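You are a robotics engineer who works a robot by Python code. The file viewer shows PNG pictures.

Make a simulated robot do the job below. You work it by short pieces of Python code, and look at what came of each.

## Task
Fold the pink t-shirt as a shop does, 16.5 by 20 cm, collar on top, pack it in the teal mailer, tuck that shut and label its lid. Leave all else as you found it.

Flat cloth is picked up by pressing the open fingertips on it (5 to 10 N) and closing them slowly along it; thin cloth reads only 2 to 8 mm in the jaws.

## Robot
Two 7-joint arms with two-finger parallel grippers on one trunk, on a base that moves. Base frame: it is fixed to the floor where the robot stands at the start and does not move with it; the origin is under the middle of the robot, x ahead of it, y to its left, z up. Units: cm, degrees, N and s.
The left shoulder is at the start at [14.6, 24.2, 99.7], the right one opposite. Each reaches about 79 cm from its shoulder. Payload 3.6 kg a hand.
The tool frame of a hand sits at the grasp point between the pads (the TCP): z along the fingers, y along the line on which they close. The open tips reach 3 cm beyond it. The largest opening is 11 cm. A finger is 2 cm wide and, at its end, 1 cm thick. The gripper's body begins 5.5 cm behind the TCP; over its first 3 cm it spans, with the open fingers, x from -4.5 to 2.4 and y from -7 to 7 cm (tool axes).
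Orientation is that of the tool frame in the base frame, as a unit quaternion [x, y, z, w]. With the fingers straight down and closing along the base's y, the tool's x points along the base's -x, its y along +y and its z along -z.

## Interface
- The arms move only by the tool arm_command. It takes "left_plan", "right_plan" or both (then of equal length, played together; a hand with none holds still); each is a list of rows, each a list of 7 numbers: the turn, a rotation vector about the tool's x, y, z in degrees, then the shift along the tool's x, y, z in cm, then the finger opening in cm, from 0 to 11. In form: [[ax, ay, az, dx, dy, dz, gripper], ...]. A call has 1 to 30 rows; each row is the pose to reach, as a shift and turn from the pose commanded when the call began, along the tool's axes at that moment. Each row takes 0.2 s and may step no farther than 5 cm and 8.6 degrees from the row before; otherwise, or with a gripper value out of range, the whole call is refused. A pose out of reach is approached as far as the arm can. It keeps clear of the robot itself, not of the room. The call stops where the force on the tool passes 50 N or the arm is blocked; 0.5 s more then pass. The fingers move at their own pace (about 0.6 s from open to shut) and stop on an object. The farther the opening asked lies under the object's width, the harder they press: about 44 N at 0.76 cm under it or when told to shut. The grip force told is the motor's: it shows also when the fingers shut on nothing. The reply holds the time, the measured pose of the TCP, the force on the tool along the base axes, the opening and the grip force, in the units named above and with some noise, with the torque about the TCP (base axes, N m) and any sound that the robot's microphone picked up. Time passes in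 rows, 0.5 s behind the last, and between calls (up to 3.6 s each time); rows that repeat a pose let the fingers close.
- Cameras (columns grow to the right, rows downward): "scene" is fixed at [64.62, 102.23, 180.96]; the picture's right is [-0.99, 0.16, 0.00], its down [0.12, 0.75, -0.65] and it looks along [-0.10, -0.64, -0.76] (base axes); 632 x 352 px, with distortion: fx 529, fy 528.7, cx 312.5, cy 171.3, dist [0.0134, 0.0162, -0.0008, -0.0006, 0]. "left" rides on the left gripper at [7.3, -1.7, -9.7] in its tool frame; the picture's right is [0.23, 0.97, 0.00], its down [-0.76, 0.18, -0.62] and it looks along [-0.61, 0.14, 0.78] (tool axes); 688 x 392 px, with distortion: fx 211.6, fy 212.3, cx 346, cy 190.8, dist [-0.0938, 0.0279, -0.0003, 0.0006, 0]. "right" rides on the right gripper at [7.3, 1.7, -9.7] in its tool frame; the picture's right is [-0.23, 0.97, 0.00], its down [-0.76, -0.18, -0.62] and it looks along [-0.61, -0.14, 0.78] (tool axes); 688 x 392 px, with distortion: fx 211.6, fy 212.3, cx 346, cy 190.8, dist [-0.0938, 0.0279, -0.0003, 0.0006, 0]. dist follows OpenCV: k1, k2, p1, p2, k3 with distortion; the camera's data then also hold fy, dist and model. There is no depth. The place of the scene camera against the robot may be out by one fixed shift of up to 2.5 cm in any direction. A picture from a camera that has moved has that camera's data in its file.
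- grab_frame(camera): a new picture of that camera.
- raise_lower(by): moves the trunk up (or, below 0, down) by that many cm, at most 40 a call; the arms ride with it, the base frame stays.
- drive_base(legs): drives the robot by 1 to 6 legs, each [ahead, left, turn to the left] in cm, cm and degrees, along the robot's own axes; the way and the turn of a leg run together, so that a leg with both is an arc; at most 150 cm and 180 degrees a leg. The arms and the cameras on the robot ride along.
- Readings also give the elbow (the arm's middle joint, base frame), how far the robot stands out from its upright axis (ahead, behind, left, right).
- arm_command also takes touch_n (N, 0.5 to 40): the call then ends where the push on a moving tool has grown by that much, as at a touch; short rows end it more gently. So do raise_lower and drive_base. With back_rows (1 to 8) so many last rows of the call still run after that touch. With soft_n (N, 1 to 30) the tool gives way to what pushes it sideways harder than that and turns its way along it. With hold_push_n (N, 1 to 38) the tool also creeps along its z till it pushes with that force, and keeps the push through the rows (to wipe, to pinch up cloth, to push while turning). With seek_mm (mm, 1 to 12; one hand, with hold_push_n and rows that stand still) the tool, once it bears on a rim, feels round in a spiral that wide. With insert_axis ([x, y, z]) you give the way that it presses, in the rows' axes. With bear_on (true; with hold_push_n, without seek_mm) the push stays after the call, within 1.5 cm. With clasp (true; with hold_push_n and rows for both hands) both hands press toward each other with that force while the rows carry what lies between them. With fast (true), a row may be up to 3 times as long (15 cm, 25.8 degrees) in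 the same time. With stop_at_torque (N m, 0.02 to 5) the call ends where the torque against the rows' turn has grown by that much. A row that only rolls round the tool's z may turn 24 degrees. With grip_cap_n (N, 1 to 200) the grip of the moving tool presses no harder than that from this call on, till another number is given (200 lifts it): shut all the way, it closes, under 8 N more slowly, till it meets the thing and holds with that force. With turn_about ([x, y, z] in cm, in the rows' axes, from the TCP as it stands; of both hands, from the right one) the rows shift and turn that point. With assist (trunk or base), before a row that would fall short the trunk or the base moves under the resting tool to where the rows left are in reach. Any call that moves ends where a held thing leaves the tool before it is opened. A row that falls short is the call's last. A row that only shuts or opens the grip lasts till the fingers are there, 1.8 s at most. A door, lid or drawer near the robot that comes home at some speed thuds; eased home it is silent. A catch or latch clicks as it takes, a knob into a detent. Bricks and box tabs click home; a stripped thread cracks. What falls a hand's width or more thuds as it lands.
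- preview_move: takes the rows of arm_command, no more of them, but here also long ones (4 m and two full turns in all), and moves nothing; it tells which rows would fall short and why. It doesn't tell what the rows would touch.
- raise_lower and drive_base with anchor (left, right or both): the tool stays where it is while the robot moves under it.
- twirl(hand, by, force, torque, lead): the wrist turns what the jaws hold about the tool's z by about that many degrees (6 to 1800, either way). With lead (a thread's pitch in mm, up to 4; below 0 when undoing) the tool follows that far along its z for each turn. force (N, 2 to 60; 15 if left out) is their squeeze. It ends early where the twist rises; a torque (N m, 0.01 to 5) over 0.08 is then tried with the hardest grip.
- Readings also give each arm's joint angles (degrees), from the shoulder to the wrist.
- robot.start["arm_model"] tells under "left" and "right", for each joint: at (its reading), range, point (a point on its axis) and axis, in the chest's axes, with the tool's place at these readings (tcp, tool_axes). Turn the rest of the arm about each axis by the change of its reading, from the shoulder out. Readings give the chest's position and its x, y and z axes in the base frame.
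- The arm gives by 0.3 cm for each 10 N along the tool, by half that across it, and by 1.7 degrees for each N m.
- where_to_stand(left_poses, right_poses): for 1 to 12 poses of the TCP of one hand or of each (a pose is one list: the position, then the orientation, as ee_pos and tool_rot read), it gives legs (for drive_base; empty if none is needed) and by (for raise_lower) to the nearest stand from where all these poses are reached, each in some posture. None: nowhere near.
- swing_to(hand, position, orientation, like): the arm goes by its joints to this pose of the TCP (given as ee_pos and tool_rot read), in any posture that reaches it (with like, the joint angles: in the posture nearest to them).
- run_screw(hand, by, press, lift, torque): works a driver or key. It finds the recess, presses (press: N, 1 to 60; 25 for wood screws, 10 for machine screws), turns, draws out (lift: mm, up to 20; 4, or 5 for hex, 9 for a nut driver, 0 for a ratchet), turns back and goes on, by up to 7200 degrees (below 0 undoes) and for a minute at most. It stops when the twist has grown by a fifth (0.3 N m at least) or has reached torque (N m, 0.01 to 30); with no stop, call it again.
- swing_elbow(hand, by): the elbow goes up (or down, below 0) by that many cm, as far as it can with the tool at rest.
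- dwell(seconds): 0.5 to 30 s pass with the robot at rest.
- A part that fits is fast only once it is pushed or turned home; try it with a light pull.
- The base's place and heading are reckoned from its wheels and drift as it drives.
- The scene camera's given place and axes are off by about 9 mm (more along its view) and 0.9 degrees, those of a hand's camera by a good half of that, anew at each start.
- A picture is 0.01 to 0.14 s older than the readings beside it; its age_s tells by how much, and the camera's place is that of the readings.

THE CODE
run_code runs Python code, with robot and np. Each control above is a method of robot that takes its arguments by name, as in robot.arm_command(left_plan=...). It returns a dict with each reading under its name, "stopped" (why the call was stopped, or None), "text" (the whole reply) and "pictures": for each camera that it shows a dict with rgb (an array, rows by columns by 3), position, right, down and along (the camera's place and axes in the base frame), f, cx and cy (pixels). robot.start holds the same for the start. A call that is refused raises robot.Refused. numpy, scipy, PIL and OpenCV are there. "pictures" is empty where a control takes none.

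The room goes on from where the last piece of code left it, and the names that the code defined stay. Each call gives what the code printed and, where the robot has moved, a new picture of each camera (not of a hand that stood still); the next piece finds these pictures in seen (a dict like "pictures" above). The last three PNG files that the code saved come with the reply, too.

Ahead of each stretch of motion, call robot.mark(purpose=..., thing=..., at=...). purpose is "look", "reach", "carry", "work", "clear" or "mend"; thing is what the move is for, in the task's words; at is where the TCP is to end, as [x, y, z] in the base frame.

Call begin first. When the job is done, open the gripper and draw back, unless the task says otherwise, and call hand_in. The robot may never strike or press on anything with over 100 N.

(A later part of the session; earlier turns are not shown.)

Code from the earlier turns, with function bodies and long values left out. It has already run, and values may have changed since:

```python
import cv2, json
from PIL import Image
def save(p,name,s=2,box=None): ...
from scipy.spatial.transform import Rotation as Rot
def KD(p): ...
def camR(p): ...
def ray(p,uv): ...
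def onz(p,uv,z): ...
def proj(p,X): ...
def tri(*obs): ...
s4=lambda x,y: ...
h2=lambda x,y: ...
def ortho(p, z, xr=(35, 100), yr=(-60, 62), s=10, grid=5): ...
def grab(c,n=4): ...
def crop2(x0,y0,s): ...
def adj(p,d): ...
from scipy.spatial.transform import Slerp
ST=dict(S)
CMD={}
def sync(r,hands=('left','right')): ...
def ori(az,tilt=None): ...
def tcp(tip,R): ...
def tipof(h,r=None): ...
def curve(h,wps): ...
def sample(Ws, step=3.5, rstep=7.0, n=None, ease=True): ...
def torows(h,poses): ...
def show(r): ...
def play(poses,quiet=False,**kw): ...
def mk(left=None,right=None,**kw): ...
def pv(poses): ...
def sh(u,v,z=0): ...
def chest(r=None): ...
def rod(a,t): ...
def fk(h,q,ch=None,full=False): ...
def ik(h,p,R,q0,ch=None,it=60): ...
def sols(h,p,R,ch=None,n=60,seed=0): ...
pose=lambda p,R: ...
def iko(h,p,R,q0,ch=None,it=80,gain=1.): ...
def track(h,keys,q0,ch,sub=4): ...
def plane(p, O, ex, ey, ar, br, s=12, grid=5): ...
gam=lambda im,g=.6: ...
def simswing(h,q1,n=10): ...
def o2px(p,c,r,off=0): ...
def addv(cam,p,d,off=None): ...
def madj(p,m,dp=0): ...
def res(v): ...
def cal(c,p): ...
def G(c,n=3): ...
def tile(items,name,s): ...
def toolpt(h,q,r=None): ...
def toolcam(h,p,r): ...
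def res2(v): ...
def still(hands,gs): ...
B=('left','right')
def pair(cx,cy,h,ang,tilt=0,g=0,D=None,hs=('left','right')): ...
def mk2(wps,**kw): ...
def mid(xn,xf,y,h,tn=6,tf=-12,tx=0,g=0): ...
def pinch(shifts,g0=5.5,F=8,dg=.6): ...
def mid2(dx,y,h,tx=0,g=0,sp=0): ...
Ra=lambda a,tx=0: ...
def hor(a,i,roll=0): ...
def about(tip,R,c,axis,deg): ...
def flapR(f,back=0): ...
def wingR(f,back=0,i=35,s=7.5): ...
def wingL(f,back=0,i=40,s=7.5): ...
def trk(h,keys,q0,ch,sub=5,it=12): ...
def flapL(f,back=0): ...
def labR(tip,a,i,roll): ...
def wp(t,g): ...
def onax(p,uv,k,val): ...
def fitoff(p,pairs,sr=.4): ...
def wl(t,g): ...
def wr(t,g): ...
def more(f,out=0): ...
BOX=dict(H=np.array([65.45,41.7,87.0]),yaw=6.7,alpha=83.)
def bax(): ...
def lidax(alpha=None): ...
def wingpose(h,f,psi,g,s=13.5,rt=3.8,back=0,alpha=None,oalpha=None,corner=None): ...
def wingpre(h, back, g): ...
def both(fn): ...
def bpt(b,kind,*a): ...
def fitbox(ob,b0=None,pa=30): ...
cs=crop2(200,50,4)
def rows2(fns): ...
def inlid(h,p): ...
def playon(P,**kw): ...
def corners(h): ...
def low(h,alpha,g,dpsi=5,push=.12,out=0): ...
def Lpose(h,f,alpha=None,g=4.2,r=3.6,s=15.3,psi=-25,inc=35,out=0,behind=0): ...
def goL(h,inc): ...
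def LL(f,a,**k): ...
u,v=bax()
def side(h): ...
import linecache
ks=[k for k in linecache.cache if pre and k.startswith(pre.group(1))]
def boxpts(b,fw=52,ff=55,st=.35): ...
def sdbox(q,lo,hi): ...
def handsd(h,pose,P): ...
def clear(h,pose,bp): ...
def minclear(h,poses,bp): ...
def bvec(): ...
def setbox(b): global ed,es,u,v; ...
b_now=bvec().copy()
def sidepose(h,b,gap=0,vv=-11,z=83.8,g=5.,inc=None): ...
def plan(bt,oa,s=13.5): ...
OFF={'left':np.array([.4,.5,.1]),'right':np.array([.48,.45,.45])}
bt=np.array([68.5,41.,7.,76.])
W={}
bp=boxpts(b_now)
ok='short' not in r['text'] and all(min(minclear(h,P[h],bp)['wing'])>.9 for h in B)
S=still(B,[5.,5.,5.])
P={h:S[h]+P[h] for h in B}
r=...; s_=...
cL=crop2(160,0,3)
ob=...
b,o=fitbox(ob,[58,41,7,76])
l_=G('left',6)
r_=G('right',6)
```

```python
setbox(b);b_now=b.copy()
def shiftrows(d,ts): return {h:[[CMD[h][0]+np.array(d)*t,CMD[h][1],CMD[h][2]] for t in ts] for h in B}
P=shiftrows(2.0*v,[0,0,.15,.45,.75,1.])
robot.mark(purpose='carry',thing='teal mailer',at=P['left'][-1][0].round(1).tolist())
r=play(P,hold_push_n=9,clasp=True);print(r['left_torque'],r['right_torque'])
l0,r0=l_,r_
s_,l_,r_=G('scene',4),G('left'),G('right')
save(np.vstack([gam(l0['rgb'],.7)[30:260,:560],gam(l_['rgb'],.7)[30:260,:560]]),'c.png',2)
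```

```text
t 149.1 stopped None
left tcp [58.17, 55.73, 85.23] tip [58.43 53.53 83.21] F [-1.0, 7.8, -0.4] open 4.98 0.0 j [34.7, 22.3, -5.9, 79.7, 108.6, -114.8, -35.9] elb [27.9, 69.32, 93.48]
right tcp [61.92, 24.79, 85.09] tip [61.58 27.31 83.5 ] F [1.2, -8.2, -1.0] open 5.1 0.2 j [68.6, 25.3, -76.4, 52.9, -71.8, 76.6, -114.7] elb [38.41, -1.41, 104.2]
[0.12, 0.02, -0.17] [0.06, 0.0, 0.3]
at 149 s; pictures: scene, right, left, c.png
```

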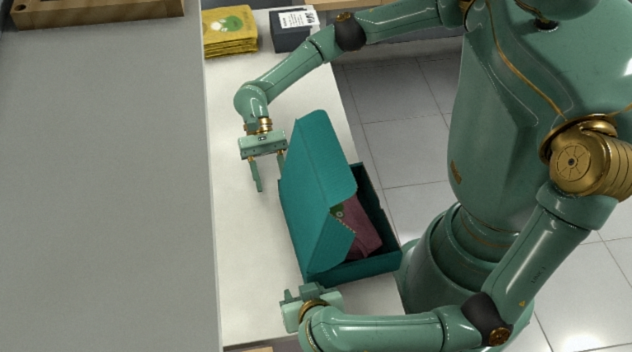

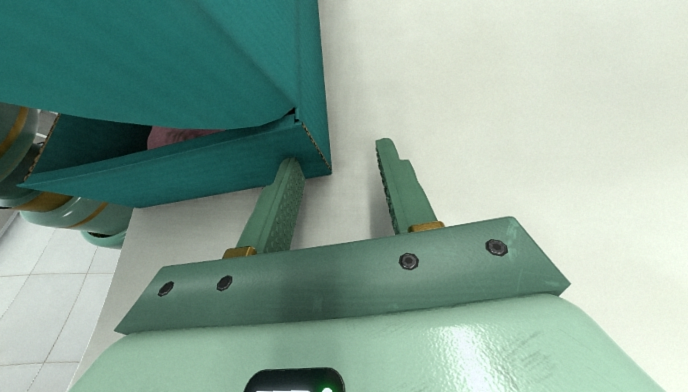

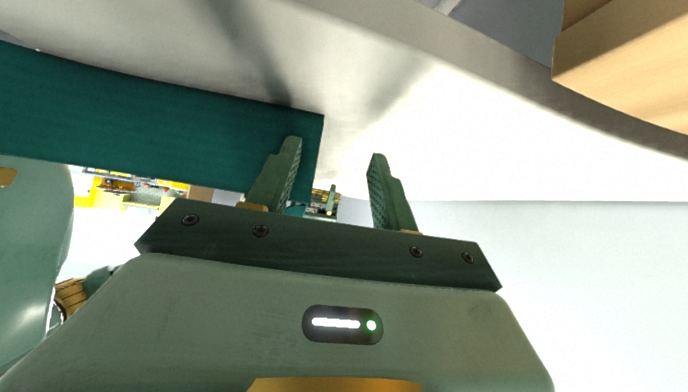

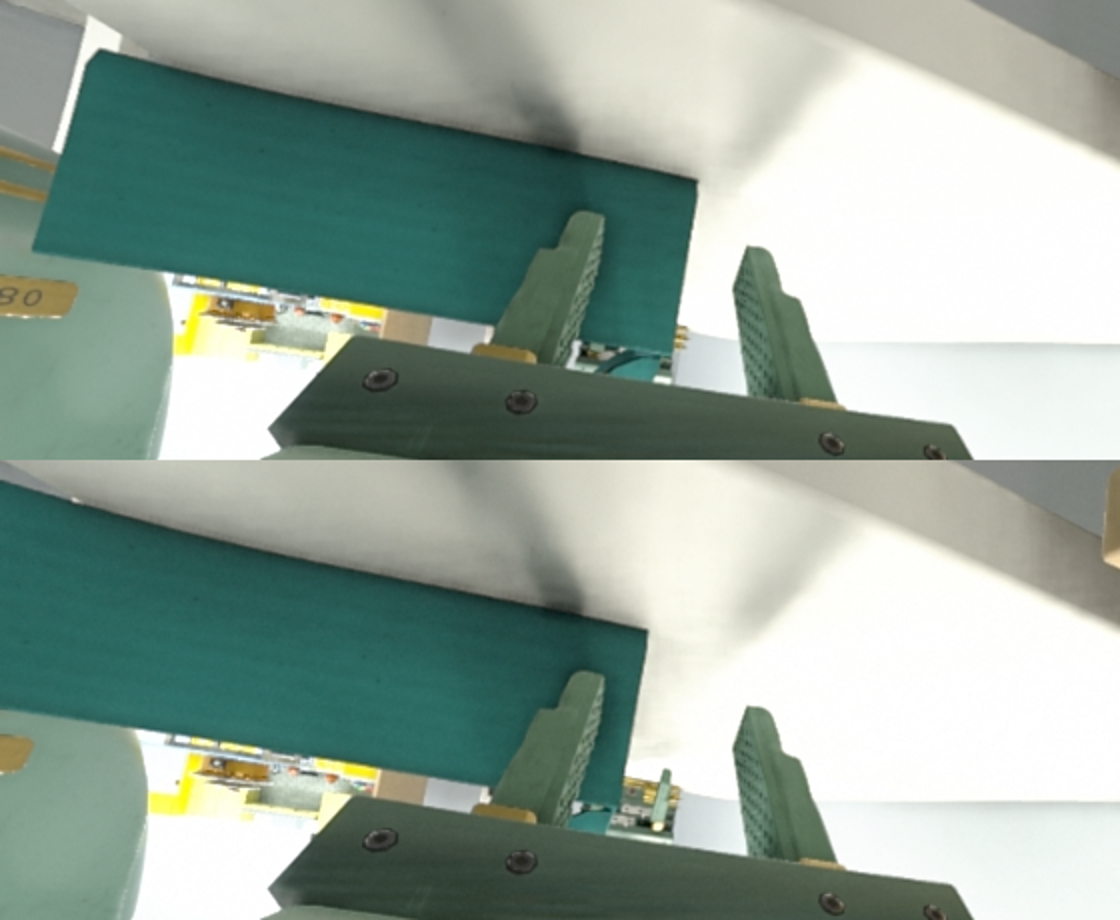

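```python
raw=grab('right',4)
p0=np.array(ST['right_ee_pos']);R0_=Rot.from_quat(ST['right_tool_rot'])
def ontool(p,uv,x):
    d=ray(p,uv) 
    d=d[1] if isinstance(d,tuple) else d
    o=R0_.inv().apply(p['position']-p0);d=R0_.inv().apply(np.array(d).reshape(3));return (o+d*(x-o[0])/d[0]).round(2)
for nm,pts in dict(rear=[(648,421),(668,415),(690,418),(718,478),(748,482),(775,547),(830,662),(735,690)],front=[(408,474),(385,474),(362,492),(342,548),(318,560),(283,635),(225,748)]).items():
    print(nm,[ontool(r_,cL(*q),1.0)[1:].tolist() for q in pts])
print(ST['right_opening'])
save(gam(r_['rgb'],.8),'b.png',7,(220,120,460,260))
```

```text
rear [[2.49, 2.88], [2.91, 2.97], [3.3, 2.66], [3.37, 0.31], [3.8, 0.03], [3.77, -1.74], [3.81, -3.95], [2.69, -4.14]]
front [[-2.57, 2.7], [-3.13, 2.93], [-3.51, 2.34], [-3.39, 0.35], [-3.79, 0.11], [-3.78, -1.82], [-3.88, -3.94]]
5.1
at 149 s; pictures: b.png
```

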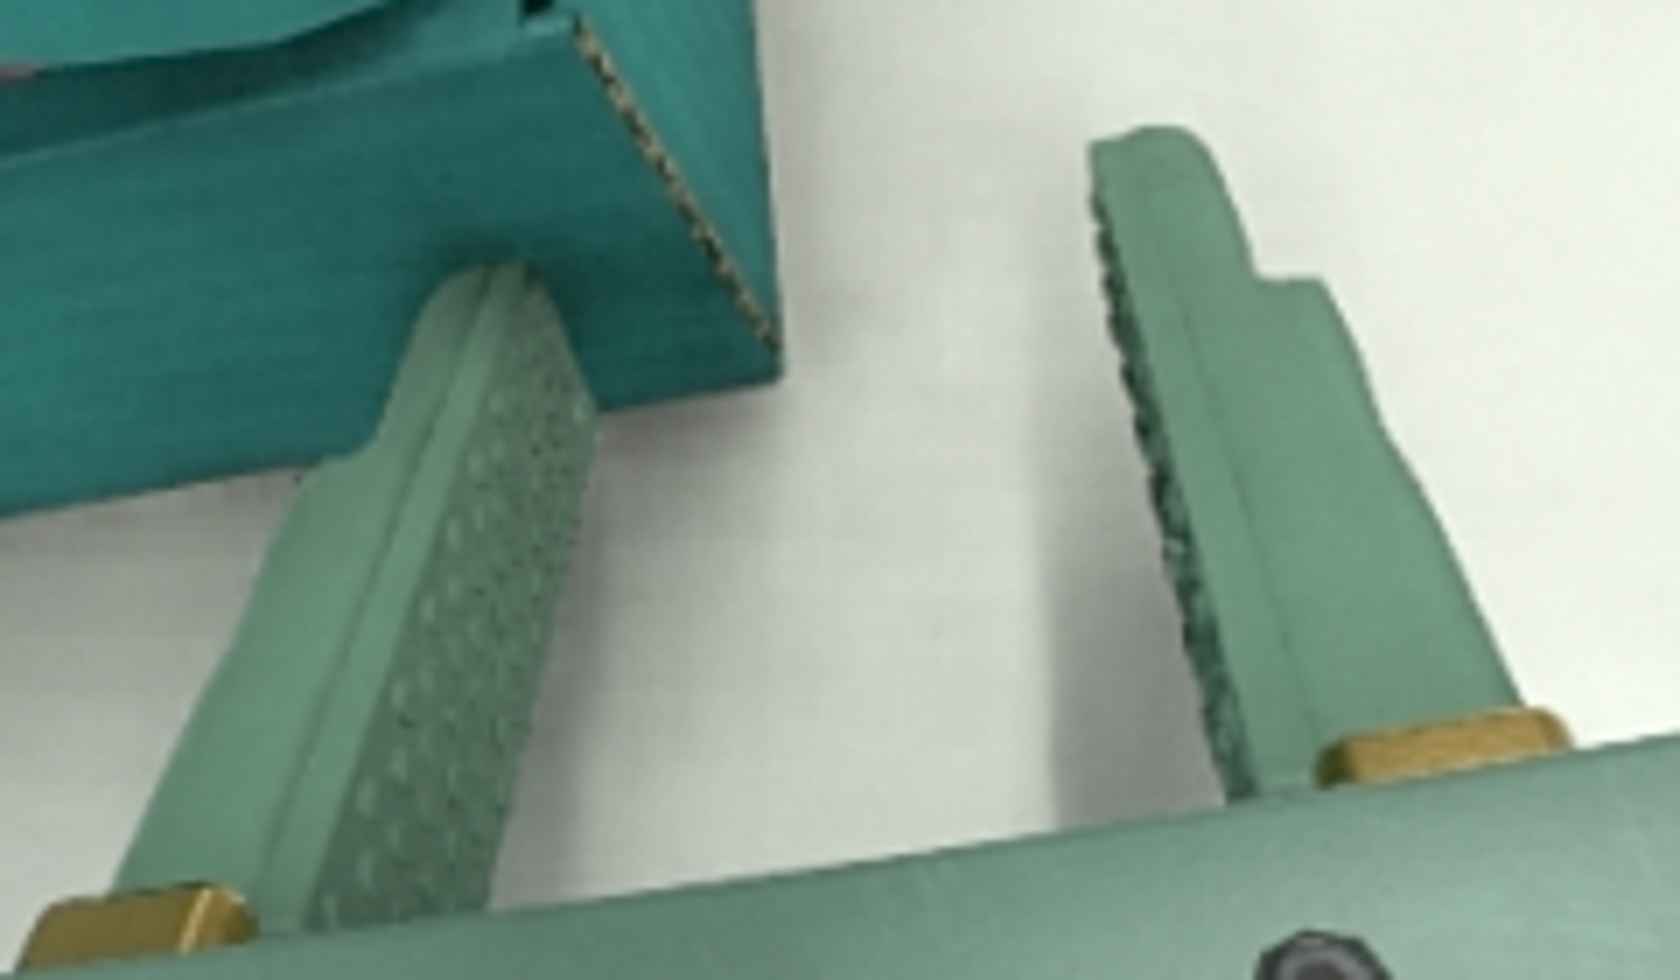

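```python
from scipy.optimize import brentq
ZV=np.array([0,0,1.])
def frame(b):
    y=np.radians(b[2]);u=np.array([-np.sin(y),np.cos(y),0]);v=np.array([u[1],-u[0],0]);al=np.radians(b[3])
    return np.array([b[0],b[1],87.]),u,v,-v*np.cos(al)+ZV*np.sin(al),-v*np.sin(al)-ZV*np.cos(al)
def hR(h,b,psi,inc,rho):
    """psi 0: pointing inward, 90: pointing to the back; inc below level; rho>0 lifts the rear finger. gives R and the jaw direction front->rear"""
    H,u,v,es,ed=frame(b);ew=u*(1 if h=='right' else -1);Ps,i,ro=np.radians([psi,inc,rho])
    fw=np.cos(Ps)*ew+np.sin(Ps)*v;j0=-np.sin(Ps)*ew+np.cos(Ps)*v
    z=fw*np.cos(i)-ZV*np.sin(i);up0=fw*np.sin(i)+ZV*np.cos(i)
    j=j0*np.cos(ro)+up0*np.sin(ro);up=up0*np.cos(ro)-j0*np.sin(ro);x=up if h=='right' else -up
    return Rot.from_matrix(np.stack([x,np.cross(z,x),z],1)),j
def tipcorners(R,j,sg):
    """corners of one finger's end, from the middle of its pad's end edge; sg=-1 front finger, +1 rear"""
    M=R.as_matrix();return np.array([a*M[:,0]+sg*t*j for a in(-.95,.95) for t in(0,.8)])
def supp(C,n,T=.15):
    q=C@n;w=np.exp((q-q.max())/T);return (w[:,None]*C).sum(0)/w.sum(),q.max()
def wingpts(h,b,f,st=.06):
    H,u,v,es,ed=frame(b);ew=u*(1 if h=='right' else -1);F=np.radians(f);wd=-np.cos(F)*ew+np.sin(F)*ed
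    A,S=np.meshgrid(np.arange(.5,5.81,st),np.arange(9,17.1,st));return H-11.6*ew+A.reshape(-1,1)*wd+S.reshape(-1,1)*es
def finsd(R,j,e,P):  # front finger whose pad end edge middle is e
    M=R.as_matrix();q=np.c_[(P-e)@M[:,0],-(P-e)@j,(P-e)@M[:,2]]
    return min(sdbox(q,[-.95,0,-3],[.95,.85,0]).min(),sdbox(q,[-1,0,-8],[1,1.3,-2.8]).min())
def peg(h,b,f,psi,inc,rho,dc,sc,g=None,gap=0,rear=0):
    H,u,v,es,ed=frame(b);ew=u*(1 if h=='right' else -1);R,j=hR(h,b,psi,inc,rho);C=tipcorners(R,j,-1)
    k=np.clip(psi/86,0,1);n=ew*(1-.5*k)-ed*.5*k;sp,_=supp(C,n/np.linalg.norm(n),.25)
    e0=H-11.6*ew+dc*ed+sc*es-sp;P=wingpts(h,b,f)
    w=-7.
    for it in range(40):
        d=finsd(R,j,e0+w*ew,P)-.15
        if d<.004: break
        w+=d
    e=e0+(w-gap)*ew
    if g is None:
        _,m=supp(tipcorners(R,j,1),ed);g=(-.15-rear-m-(e-H)@ed)/(j@ed)
    return (tcp(e+j*g/2,R)+OFF[h],R,float(g))
def info(h,b,pose):
    H,u,v,es,ed=frame(b);ew=u*(1 if h=='right' else -1);p,R,g=pose;M=R.as_matrix();t=p-OFF[h]+3*M[:,2]
    j=M[:,1]*np.sign(M[:,1]@(-ed-.3*ew+.3*es));L=lambda q:np.array([(q-H)@ew+11.6,(q-H)@ed,(q-H)@es]).round(1).tolist()
    return 'F',L(t-j*g/2+supp(tipcorners(R,j,-1),ew,.02)[0]),'R',L(t+j*g/2+supp(tipcorners(R,j,1),ed,.02)[0]),'g',round(g,1)
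def frontpose(h,b,gapv,uu,g=0.,z=84.3):
    inc={'left':42,'right':32}[h];R,j=hR(h,b,0,inc,0);M=R.as_matrix();up=M[:,0]*np.sign(M[2,0]);sg=1 if h=='left' else -1
    return (tcp(bpt(b,'b',-20.1-gapv-.88-g/2,sg*uu,z)-.95*up,R)+OFF[h],R,g)
IW={'left':40,'right':43}
def wa(b,a): return np.r_[b[:3],a]
def plan2(h,bt):
    i=IW[h];a=bt[3];k=[(bt,52,peg(h,bt,52,86,i,0,2.0,12.3,6.5,gap=1.8))]
    for f in(52,70,88): k.append((bt,f,peg(h,bt,f,86,i,0,5.8*np.sin(np.radians(f))-2.6,12.3,7.)))
    for psi,rho in((65,0),(45,3),(25,12),(8,28),(0,45)): k.append((bt,91.5,peg(h,bt,91.5,psi,i,rho,3.4,12.3,7.2)))
    k.append((bt,100,peg(h,bt,100,0,i,56,3.4,12.3,rear=.3)))
    for al,f,rho,s in((a,118,60,12.3),(a-11,118,70,12.3),(a-22,118,79,12.5),(44,110,80,13.5),(35,95,80,15),(28,88,80,15.5)):
        k.append((wa(bt,al),f,peg(h,wa(bt,al),f,0,i,rho,3.3,s)))
    return k
OFF={'left':np.array([.3,.5,0.]),'right':np.array([.52,.5,.35])}
bt=np.array([67.5,40.5,6.7,77.])
for h in B:
    k=plan2(h,bt)
    keys=[tuple(CMD[h]),frontpose(h,b_now,.8,13.8),frontpose(h,b_now,.5,10.6),frontpose(h,bt,0,10.6),frontpose(h,bt,1,17,z=88)]+[x[2] for x in k]
    o=trk(h,[q[:2] for q in keys],ST[h+'_joint angles'],None,sub=5);print(h,o[:4],o[4][:4])
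    for (bb,f,p),q in zip(k,o[4][4:]):
        c=clear(h,p,boxpts(bb,f));print('  ',bb[3],f,*info(h,bb,p),q,{kk:[float(x) for x in c[kk]] for kk in('lid','flap','body')})
```

```text
left (13, np.float64(0.0), 28, 62) [[-14, 40, 3, 130, 107, -92, -34], [-9, 43, -7, 131, 101, -83, -31], [15, 44, -19, 113, 107, -84, -32], [9, 57, -11, 116, 120, -82, -38]]
   77.0 52 F [-5.8, 2.0, 12.3] R [-13.2, 3.0, 11.1] g 6.5 [33, 43, -22, 128, 55, -104, 74] {'lid': [5.9, 5.8, 15.8], 'flap': [7.2, 3.6, 12.5], 'body': [11.2, 14.7, 13.5]}
   77.0 52 F [-4.0, 2.0, 12.3] R [-11.9, 2.9, 11.0] g 7.0 [38, 45, -29, 128, 55, -104, 79] {'lid': [4.3, 5.1, 15.1], 'flap': [5.8, 2.1, 11.6], 'body': [10.6, 14.6, 12.8]}
   77.0 70 F [-2.4, 2.9, 12.3] R [-10.3, 3.8, 11.0] g 7.0 [41, 46, -35, 129, 55, -106, 85] {'lid': [3.6, 5.6, 15.3], 'flap': [5.3, 1.3, 11.5], 'body': [10.0, 14.4, 12.1]}
   77.0 88 F [-0.7, 3.2, 12.3] R [-8.6, 4.2, 11.0] g 7.0 [45, 45, -41, 129, 55, -108, 90] {'lid': [3.2, 5.8, 15.1], 'flap': [5.0, 1.4, 11.1], 'body': [9.9, 14.3, 11.5]}
   77.0 91.5 F [-0.1, 3.4, 12.3] R [-7.9, 1.5, 10.4] g 7.2 [47, 55, -41, 124, 62, -77, 59] {'lid': [3.2, 5.9, 15.0], 'flap': [5.5, 1.9, 12.0], 'body': [9.8, 14.2, 13.2]}
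   77.0 91.5 F [-0.1, 3.5, 12.3] R [-6.5, -1.1, 10.1] g 7.2 [51, 58, -42, 112, 83, -62, 18] {'lid': [3.0, 5.6, 14.5], 'flap': [6.3, 2.7, 13.1], 'body': [9.8, 14.6, 15.7]}
   77.0 91.5 F [-0.1, 3.7, 12.3] R [-3.7, -3.5, 10.5] g 7.2 [57, 52, -42, 97, 110, -71, -23] {'lid': [2.9, 4.9, 13.5], 'flap': [6.4, 4.1, 14.0], 'body': [9.8, 15.2, 17.6]}
   77.0 91.5 F [-0.1, 3.1, 12.4] R [1.2, -3.9, 13.4] g 7.2 [62, 42, -38, 82, 124, -91, -52] {'lid': [3.0, 4.0, 12.2], 'flap': [5.6, 4.2, 13.0], 'body': [9.8, 15.7, 18.0]}
   77.0 91.5 F [-0.1, 3.3, 12.4] R [3.2, -2.5, 15.1] g 7.2 [63, 36, -33, 77, 128, -104, -69] {'lid': [2.4, 3.7, 11.1], 'flap': [3.4, 3.7, 11.8], 'body': [9.8, 15.8, 17.9]}
   77.0 100 F [0.4, 3.4, 12.4] R [3.4, -0.5, 15.2] g 5.6 [60, 35, -30, 81, 127, -105, -78] {'lid': [0.4, 3.3, 10.3], 'flap': [1.6, 3.0, 10.9], 'body': [10.0, 15.3, 17.9]}
   77.0 118 F [1.5, 3.3, 12.4] R [4.5, -0.2, 15.4] g 5.5 [60, 34, -31, 81, 126, -104, -81] {'lid': [0.2, 2.5, 9.2], 'flap': [0.9, 2.1, 9.8], 'body': [10.1, 14.8, 17.5]}
   66.0 118 F [1.3, 3.5, 12.5] R [4.9, -0.2, 15.6] g 6.0 [56, 37, -30, 89, 125, -102, -89] {'lid': [0.2, 2.5, 9.2], 'flap': [1.5, 2.5, 9.9], 'body': [8.9, 13.9, 17.0]}
   55.0 118 F [1.3, 3.6, 12.9] R [5.3, -0.2, 16.2] g 6.4 [51, 39, -29, 96, 123, -99, -97] {'lid': [0.1, 2.8, 9.3], 'flap': [1.8, 3.0, 10.1], 'body': [7.6, 12.8, 16.2]}
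   44.0 110 F [0.9, 3.6, 14.0] R [4.5, -0.2, 16.2] g 5.6 [46, 42, -29, 101, 122, -95, -99] {'lid': [0.1, 3.7, 9.7], 'flap': [2.2, 4.0, 11.0], 'body': [6.2, 11.8, 15.1]}
   35.0 95 F [0.2, 3.5, 15.5] R [3.4, -0.2, 17.0] g 5.1 [41, 45, -28, 106, 121, -91, -101] {'lid': [0.2, 5.1, 10.3], 'flap': [2.0, 5.4, 11.7], 'body': [5.1, 11.5, 14.4]}
   28.0 88 F [-0.3, 3.4, 16.0] R [2.8, -0.2, 17.0] g 4.8 [37, 47, -27, 107, 120, -89, -103] {'lid': [0.2, 5.7, 10.5], 'flap': [2.1, 6.0, 12.3], 'body': [3.6, 10.9, 13.4]}
right (2, np.float64(0.0), 39, 39) [[48, 61, -75, 117, -78, 45, -87], [48, 56, -76, 117, -86, 44, -78], [55, 45, -72, 96, -80, 56, -90], [55, 55, -68, 100, -76, 64, -96]]
   77.0 52 F [-5.8, 2.0, 12.3] R [-13.2, 3.1, 11.1] g 6.5 [92, 43, -92, 113, -162, 77, 49] {'lid': [5.9, 6.6, 11.8], 'flap': [6.9, 4.2, 10.0], 'body': [11.2, 13.7, 24.7]}
   77.0 52 F [-4.0, 2.0, 12.3] R [-11.9, 3.0, 11.1] g 7.0 [112, 37, -116, 112, -156, 66, 69] {'lid': [4.3, 6.0, 10.5], 'flap': [5.5, 3.0, 8.5], 'body': [10.6, 13.5, 24.1]}
   77.0 70 F [-2.4, 2.9, 12.3] R [-10.3, 3.9, 11.1] g 7.0 [113, 34, -118, 114, -157, 67, 73] {'lid': [3.6, 6.6, 9.7], 'flap': [4.9, 2.8, 7.0], 'body': [10.1, 13.3, 23.4]}
   77.0 88 F [-0.7, 3.2, 12.3] R [-8.6, 4.2, 11.1] g 7.0 [115, 31, -120, 114, -157, 68, 76] {'lid': [3.2, 6.8, 8.7], 'flap': [4.5, 3.0, 5.5], 'body': [10.0, 13.2, 22.9]}
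   77.0 91.5 F [-0.1, 3.4, 12.3] R [-7.9, 1.6, 10.5] g 7.2 [103, 40, -106, 109, -143, 50, 44] {'lid': [3.2, 6.9, 8.1], 'flap': [5.1, 3.6, 6.4], 'body': [9.9, 13.2, 23.1]}
   77.0 91.5 F [-0.1, 3.5, 12.3] R [-6.5, -1.1, 10.1] g 7.2 [97, 41, -97, 97, -108, 41, -7] {'lid': [3.0, 6.6, 7.5], 'flap': [5.9, 4.4, 7.0], 'body': [9.9, 13.8, 23.3]}
   77.0 91.5 F [-0.1, 3.7, 12.3] R [-3.7, -3.5, 10.5] g 7.2 [90, 35, -86, 79, -85, 56, -65] {'lid': [2.9, 5.8, 6.6], 'flap': [6.2, 5.6, 6.5], 'body': [9.9, 14.9, 23.5]}
   77.0 91.5 F [-0.1, 3.2, 12.3] R [1.3, -3.8, 13.3] g 7.2 [90, 25, -81, 62, -80, 76, -112] {'lid': [3.0, 4.6, 6.0], 'flap': [5.5, 4.9, 5.6], 'body': [9.8, 15.7, 23.8]}
   77.0 91.5 F [-0.1, 3.3, 12.4] R [3.4, -2.5, 14.9] g 7.2 [91, 20, -79, 54, -82, 86, -140] {'lid': [2.4, 3.6, 6.2], 'flap': [3.4, 3.9, 5.0], 'body': [9.9, 15.8, 23.9]}
   77.0 100 F [0.4, 3.4, 12.4] R [3.6, -0.5, 15.0] g 5.6 [89, 22, -76, 59, -86, 86, -148] {'lid': [0.4, 3.0, 6.4], 'flap': [1.5, 3.2, 4.1], 'body': [10.0, 15.5, 23.2]}
   77.0 118 F [1.5, 3.3, 12.4] R [4.8, -0.2, 15.2] g 5.5 [88, 21, -75, 59, -87, 85, -150] {'lid': [0.2, 2.3, 6.1], 'flap': [1.0, 2.3, 3.3], 'body': [10.1, 14.9, 23.0]}
   66.0 118 F [1.3, 3.5, 12.5] R [5.2, -0.2, 15.5] g 6.1 [85, 25, -74, 70, -88, 81, -154] {'lid': [0.1, 2.3, 5.9], 'flap': [1.6, 2.5, 4.1], 'body': [9.0, 14.1, 21.5]}
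   55.0 118 F [1.3, 3.6, 12.9] R [5.7, -0.2, 16.1] g 6.6 [83, 29, -74, 78, -89, 78, -157] {'lid': [0.2, 2.5, 5.9], 'flap': [1.9, 2.8, 5.1], 'body': [7.6, 13.1, 19.7]}
   44.0 110 F [1.0, 3.6, 14.0] R [4.9, -0.2, 16.2] g 5.8 [80, 33, -74, 85, -90, 74, -156] {'lid': [0.1, 3.5, 6.6], 'flap': [2.3, 3.8, 6.5], 'body': [6.3, 12.1, 18.1]}
   35.0 95 F [0.2, 3.5, 15.5] R [3.7, -0.2, 16.9] g 5.3 [78, 37, -75, 91, -90, 72, -154] {'lid': [0.2, 4.9, 8.0], 'flap': [2.1, 5.2, 8.2], 'body': [5.2, 11.8, 17.1]}
   28.0 88 F [-0.3, 3.4, 16.0] R [3.1, -0.2, 16.9] g 5.0 [76, 39, -75, 93, -90, 70, -154] {'lid': [0.2, 5.6, 8.5], 'flap': [2.2, 5.8, 8.7], 'body': [3.6, 11.1, 15.7]}
at 149 s; pictures: none, as the robot has not moved
```

```python
bt=np.array([67.5,40.85,6.7,77.]);setbox(b_now)
W1={};W2={};W3={}
for h in B:
    p0,R0_,g0=CMD[h];ew=side(h);fp=frontpose(h,b_now,.9,13.9)
    W1[h]=[(p0-1.3*ew-1.5*v,R0_,4.6),(fp[0]+2.5*v-.2*ew,fp[1],1.4),(fp[0]-.2*v+.2*ew,fp[1],0.),frontpose(h,b_now,.8,11.2)]
    W2[h]=[frontpose(h,b_now,-.6,10.6),frontpose(h,bt,0,10.6)]
    pre=peg(h,bt,52,86,IW[h],0,2.0,12.3,6.5,gap=2.3);e1=frontpose(h,bt,1.0,14.2,z=88);sl=Slerp([0,1],Rot.concatenate([e1[1],pre[1]]))
    W3[h]=[(e1[0],sl(.1),1.5),(e1[0]*.45+pre[0]*.55-1.5*ew+[0,0,1.],sl(.62),4.5),pre]
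P1=mk(left=W1['left']+W2['left'],right=W1['right']+W2['right'],step=2.6)
n1=None
bp=boxpts(b_now)
for h in B:
    print(h,[ (round(float((p[0]-BOX['H']-OFF[h])@v),1),round(float(abs((p[0]-BOX['H']-OFF[h])@u)),1),round(p[2],1),float(clear(h,p,{'b':bp['body']})['b'][0])) for p in P1[h]])
r=pv(P1)
sv={h:list(CMD[h]) for h in B}
for h in B: CMD[h]=list(P1[h][-1])
P3=mk(left=W3['left'],right=W3['right'],step=2.8,rstep=7.3)
for h in B: CMD[h]=sv[h];print(h,minclear(h,P3[h],boxpts(bt)))
r=pv({h:P1[h]+P3[h] for h in B})
```

```text
left [(0.7, 16.3, 4.8, 0.7), (-1.3, 16.8, 4.4, 1.3), (-3.6, 17.0, 4.0, 1.5), (-5.9, 17.1, 3.6, 1.6), (-8.3, 17.2, 3.2, 1.7), (-10.8, 17.2, 2.8, 1.7), (-13.3, 17.2, 2.4, 1.6), (-15.8, 17.1, 2.0, 1.6), (-18.2, 17.0, 1.6, 1.5), (-20.9, 16.9, 0.8, 1.4), (-22.1, 15.8, 0.0, 1.2), (-21.2, 13.7, 0.0, 0.2), (-18.8, 13.3, 0.0, -0.4), (-16.4, 13.1, 0.0, -0.4), (-14.0, 13.1, 0.0, -0.5), (-12.3, 13.3, 0.0, -0.5), (-11.6, 13.5, 0.0, -0.5)]
right [(0.6, 16.6, 4.8, 0.9), (-1.3, 17.3, 4.4, 1.6), (-3.4, 17.5, 4.0, 1.8), (-5.7, 17.7, 3.6, 2.0), (-8.2, 17.8, 3.2, 2.0), (-10.7, 17.8, 2.8, 2.0), (-13.2, 17.7, 2.4, 1.9), (-15.7, 17.5, 2.0, 1.8), (-18.2, 17.3, 1.6, 1.6), (-20.9, 17.0, 0.8, 1.2), (-22.0, 16.1, 0.0, 1.2), (-21.2, 13.8, 0.0, 0.3), (-18.8, 13.5, 0.0, -0.4), (-16.5, 13.4, 0.0, -0.5), (-14.1, 13.4, 0.0, -0.5), (-12.3, 13.6, 0.0, -0.5), (-11.6, 13.7, 0.0, -0.4)]
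17 rows: every row is in reach
left {'lid': [6.4, 6.1, 16.1], 'flap': [7.6, 4.1, 12.9], 'wing': [2.1, 3.3, 10.4], 'body': [0.2, 6.6, 11.8]}
right {'lid': [6.4, 6.9, 12.2], 'flap': [7.3, 4.7, 10.5], 'wing': [2.1, 3.2, 10.2], 'body': [0.2, 6.7, 10.0]}
32 rows: every row is in reach
at 149 s; pictures: scene
```

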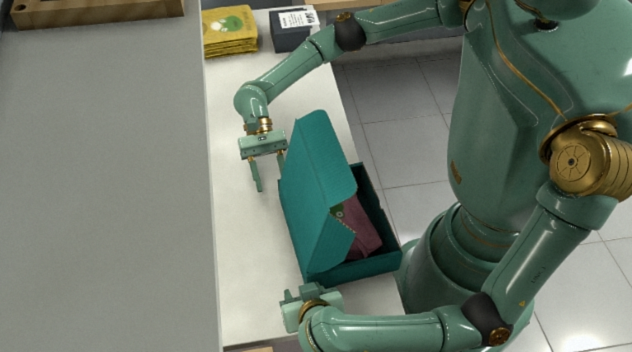

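```python
def chain(*parts):
    """parts: (dict h->waypoints, kw); sampled one after the other from the commanded pose"""
    sv={h:list(CMD[h]) for h in B};out=[]
    for W,kw in parts:
        P=mk(**W,**kw);out.append(P)
        for h in P: CMD[h]=list(P[h][-1])
    for h in B: CMD[h]=sv[h]
    return out
def cat(Ps): return {h:sum([P[h] for P in Ps],[]) for h in Ps[0]}
WA={};WB={}
for h in B:
    p0,R0_,g0=CMD[h];ew=side(h);fp=frontpose(h,b_now,1.3,13.9)
    WA[h]=[(p0-1.3*ew-1.5*v,R0_,4.6),(fp[0]+3*v-.2*ew,fp[1],1.4),(fp[0]+.3*ew,fp[1],0.)]
    WB[h]=[frontpose(h,b_now,1.3,11.6),frontpose(h,b_now,.2,10.5)]
PA,PB,PC,PD=chain((WA,dict(step=3.2)),(WB,dict(step=1.5,ease=False)),({h:[frontpose(h,bt,0,10.5)] for h in B},dict(step=1.9)),(W3,dict(step=2.8,rstep=7.3)))
print([len(P['left']) for P in(PA,PB,PC,PD)])
robot.mark(purpose='mend',thing='teal mailer',at=PC['left'][-1][0].round(1).tolist())
r=play(cat([PA,PB,PC]))
if not r['stopped']:
    s1=G('scene',3);save(gam(s1['rgb']),'b.png',4,(200,50,440,340))
    robot.mark(purpose='reach',thing='teal mailer lid wings',at=PD['left'][-1][0].round(1).tolist())
    r=play(PD)
s_,l_,r_=G('scene',5),G('left'),G('right')
save(gam(s_['rgb']),'a.png',4,(200,50,440,340))
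save(np.vstack([gam(l_['rgb'],.6)[0:260,100:600],gam(r_['rgb'],.7)[0:260,100:600]]),'c.png',2.5)
```

```text
[10, 3, 8, 15]
t 153.8 stopped None
left tcp [45.49, 51.74, 85.59] tip [45.75 49.51 83.6 ] F [0.1, -0.7, -0.7] open 0.0 34.2 j [10.7, 24.5, -2.5, 113.3, 107.8, -111.5, -24.7] elb [16.52, 70.51, 89.91]
right tcp [48.65, 26.01, 85.36] tip [48.37 28.55 83.79] F [0.2, 0.1, -1.1] open 0.0 34.5 j [57.1, 44.5, -75.6, 97.0, -77.9, 52.8, -88.4] elb [31.21, -10.5, 102.7]
t 157.3 stopped None
left tcp [57.89, 62.29, 99.71] tip [60.18 62.39 97.77] F [0.6, 0.2, 0.6] open 6.4 0.1 j [26.4, 14.6, 0.0, 127.9, 49.7, -117.0, 50.2] elb [24.52, 65.5, 90.3]
right tcp [63.14, 18.8, 100.25] tip [65.31 19.2  98.22] F [0.2, 0.2, 0.3] open 6.4 0.0 j [90.7, 43.3, -89.9, 113.8, -163.9, 78.9, 49.0] elb [37.11, -9.89, 114.79]
at 157 s; pictures: scene, right, left, b.png, a.png, c.png
```

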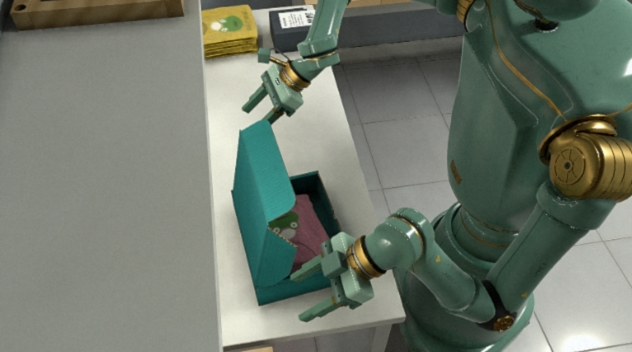

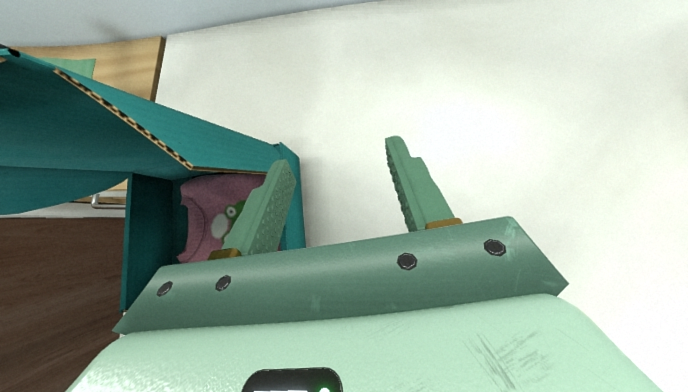

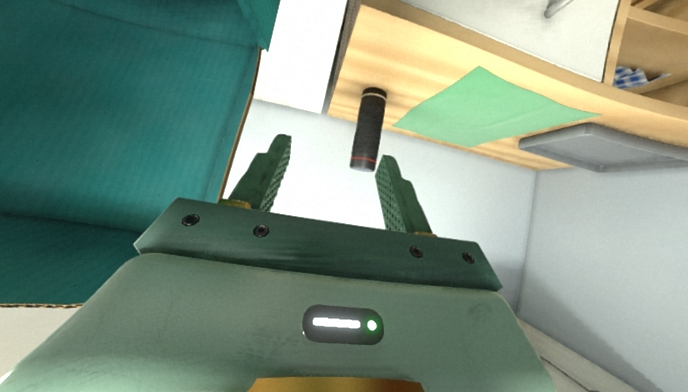

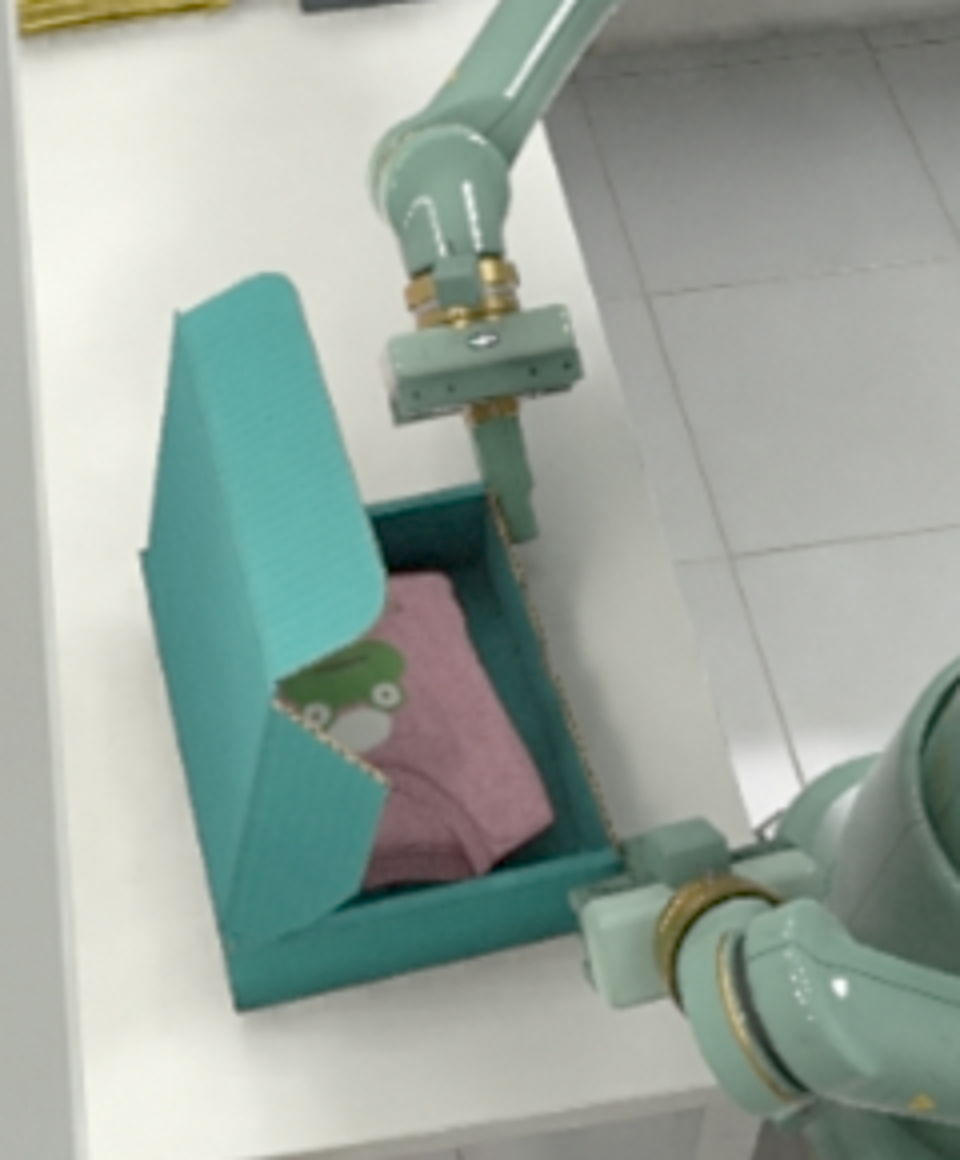

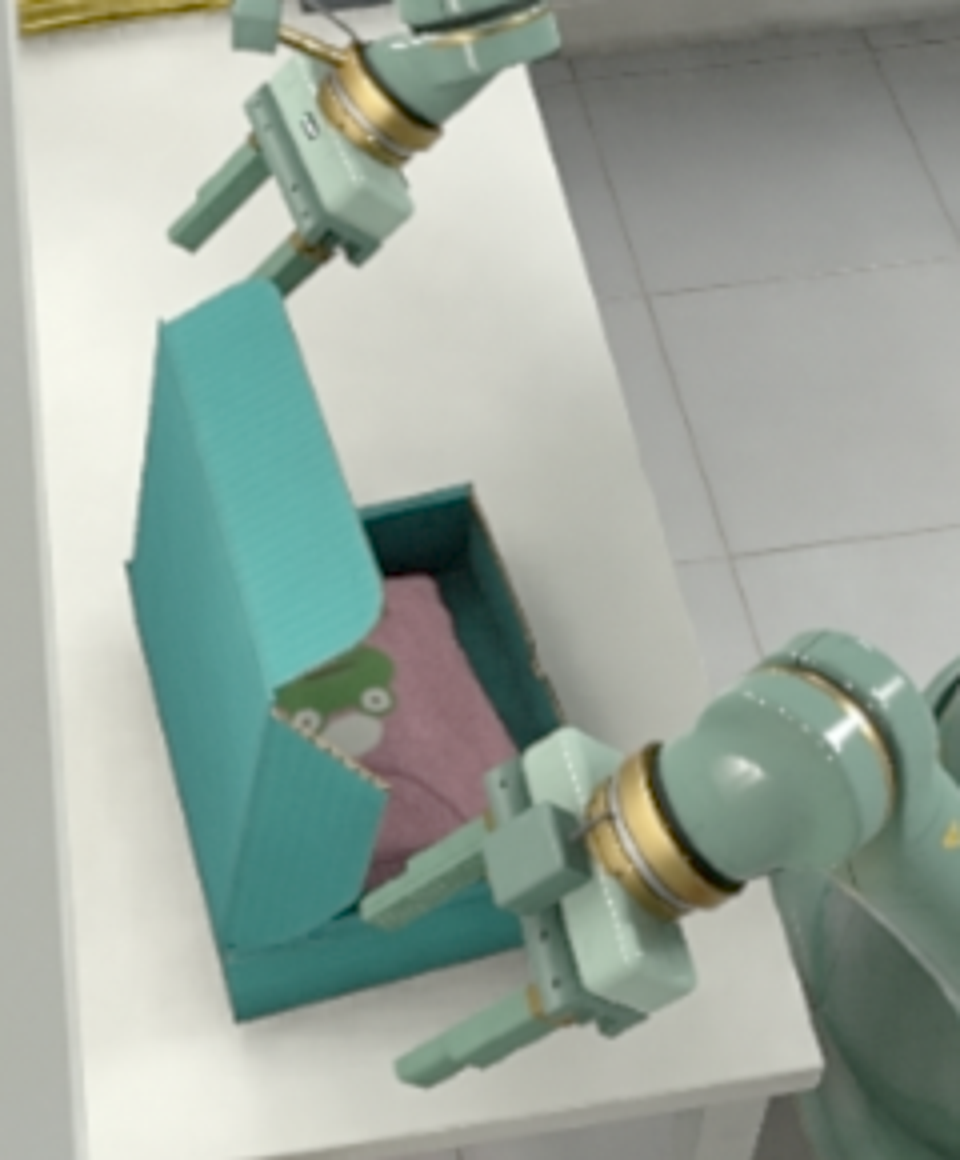

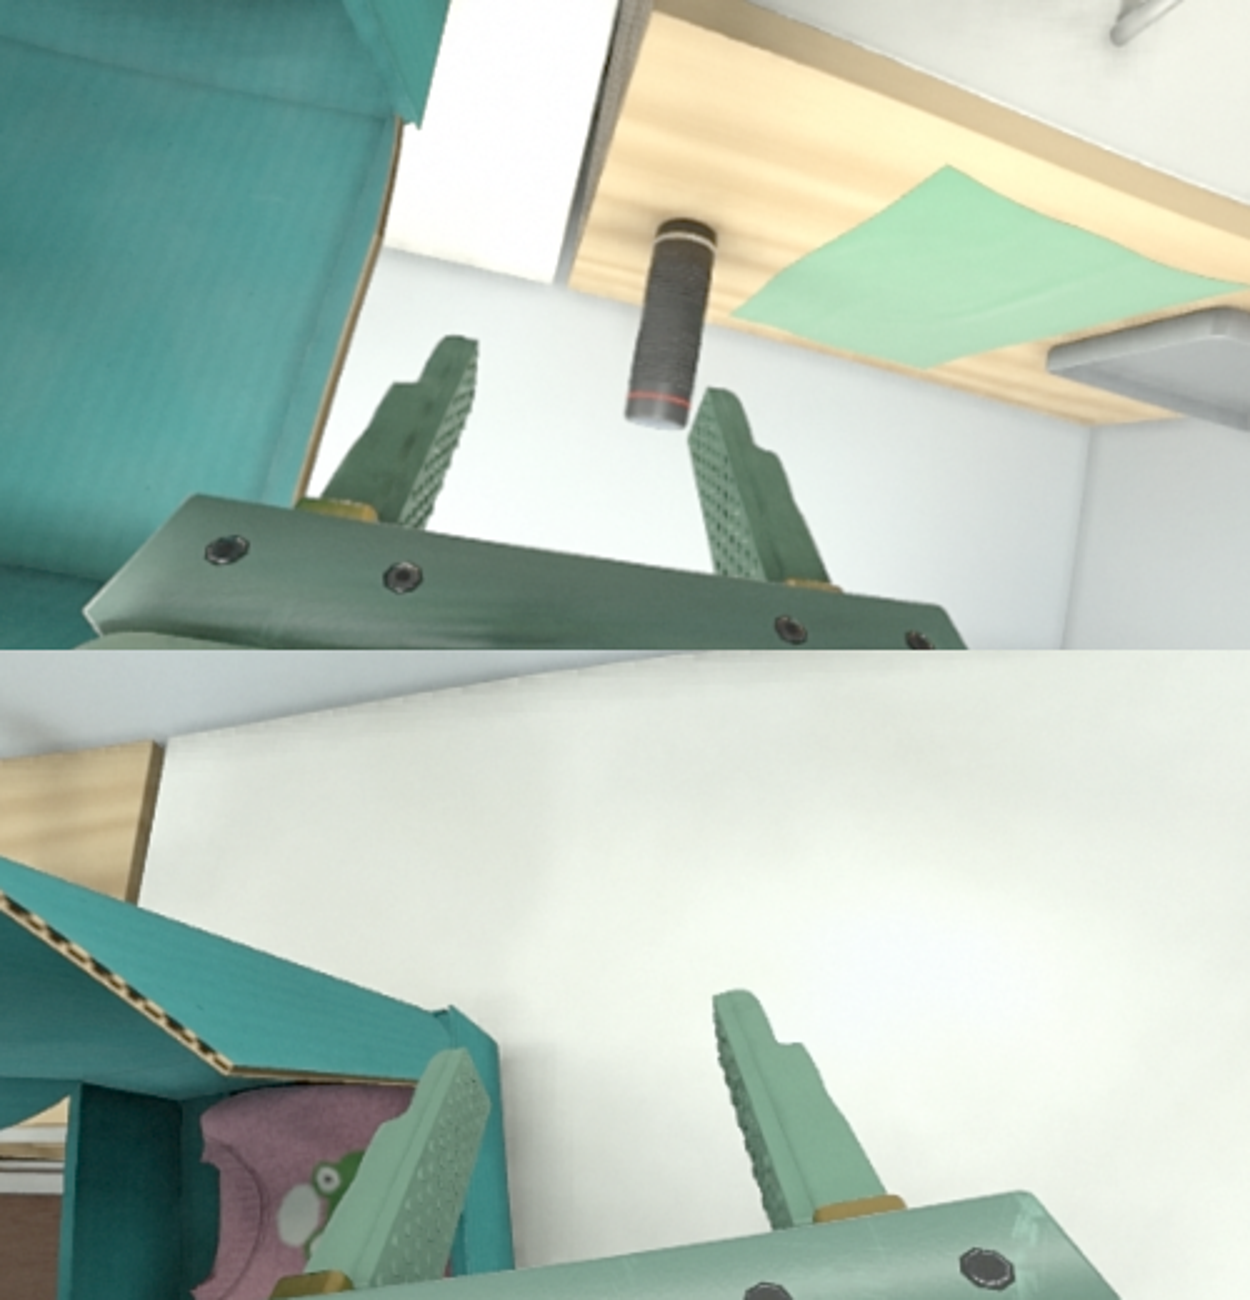

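```python
cc=crop2(100,0,2.5);cr=lambda x,y:cc(x,y-650)
def wc(sg,f,s=17.1): return ('l',sg*(11.6+5.8*np.cos(np.radians(f))),s,5.8*np.sin(np.radians(f)))
ob=[('scene',s_,('b',-19.9,-12.6,86.9),cs(470,487)),('scene',s_,('b',.15,-12.6,86.9),cs(127,565)),('scene',s_,('b',.15,12.6,80),cs(237,1021)),('scene',s_,('b',.15,12.6,86.9),cs(225,965)),
('scene',s_,('l',-11.25,19.4),cs(166,327)),('scene',s_,('l',11.25,19.4),cs(274,692)),('scene',s_,wc(1,52),cs(388,788)),
('left',l_,('b',.15,12.6,86.9),cc(419,128)),
('right',r_,('b',.15,-12.6,86.9),cr(452,1007)),('right',r_,('b',.15,-12.6,80),cr(498,1042)),('right',r_,wc(-1,52),cr(232,1071)),('right',r_,('b',-19.9,12.6,86.9),(121,311))]
b,o=fitbox(ob,bt)
def wire(b,fw=(52,52),ff=55):
    L=[]
    for z in(80,86.9):
        c=[('b',-19.9,-12.6,z),('b',-19.9,12.6,z),('b',.15,12.6,z),('b',.15,-12.6,z)];L+=[(c[i],c[(i+1)%4]) for i in range(4)]
    for v_ in(-19.9,.15):
        for u_ in(-12.6,12.6):L.append((('b',v_,u_,80),('b',v_,u_,86.9)))
    F=np.radians(ff)
    for sg,f in zip((1,-1),fw):
        L+=[(('l',sg*11.6,0),('l',sg*11.6,19.0)),(('l',sg*11.6,19.0),wc(sg,f)),(wc(sg,f),wc(sg,f,9)),(('l',sg*11.25,19.4),('l',sg*11.25,19.4+4*np.cos(F),4*np.sin(F)))]
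    L+=[(('l',-11.25,19.4),('l',11.25,19.4)),(('l',-9,19.4+6.1*np.cos(F),6.1*np.sin(F)),('l',9,19.4+6.1*np.cos(F),6.1*np.sin(F)))]
    return [(bpt(b,*a),bpt(b,*c)) for a,c in L]
def overlay(p,b,box,s,off=0,g=.7,extra=(),**kw):
    im=Image.fromarray(gam(p['rgb'],g).astype(np.uint8)).crop(box);im=np.array(im.resize((int(im.width*s),int(im.height*s)),Image.BICUBIC))
    for a,c in list(wire(b,**kw))+list(extra):
        for t in np.linspace(0,1,int(np.linalg.norm(c-a)/.6)+2):
            X=a+(c-a)*t+off;d=X-p['position']
            if d@p['along']<.35*np.linalg.norm(d): continue
            q=proj(p,X)[0];cv2.circle(im,(int((q[0]-box[0]+.5)*s),int((q[1]-box[1]+.5)*s)),1,(255,0,0),-1)
    return im
Image.fromarray(overlay(s_,b,(210,90,380,320),5)).save('a.png')
Image.fromarray(np.vstack([overlay(l_,b,(0,0,400,320),2.5,o['left'],.6),overlay(r_,b,(0,20,400,340),2.5,o['right'])])).save('c.png')
```

```text
box [68.56 41.3   7.39 78.92] res [0.5, -0.6, -0.8, -0.6, -0.7, 1.6, -0.1, -1.8, -0.7, -0.9, -0.5, 1.1, 1.7, -0.0, 0.1, 0.0, 0.1, -0.5, 0.6, 1.1, -0.7, 0.2, 0.6, -0.4]
left told-real [ 0.27  0.39 -0.02] [ 0.03 -0.02  0.06]
right told-real [0.96 0.12 0.09] [-1.25 -0.26 -0.17]
at 157 s; pictures: a.png, c.png
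```

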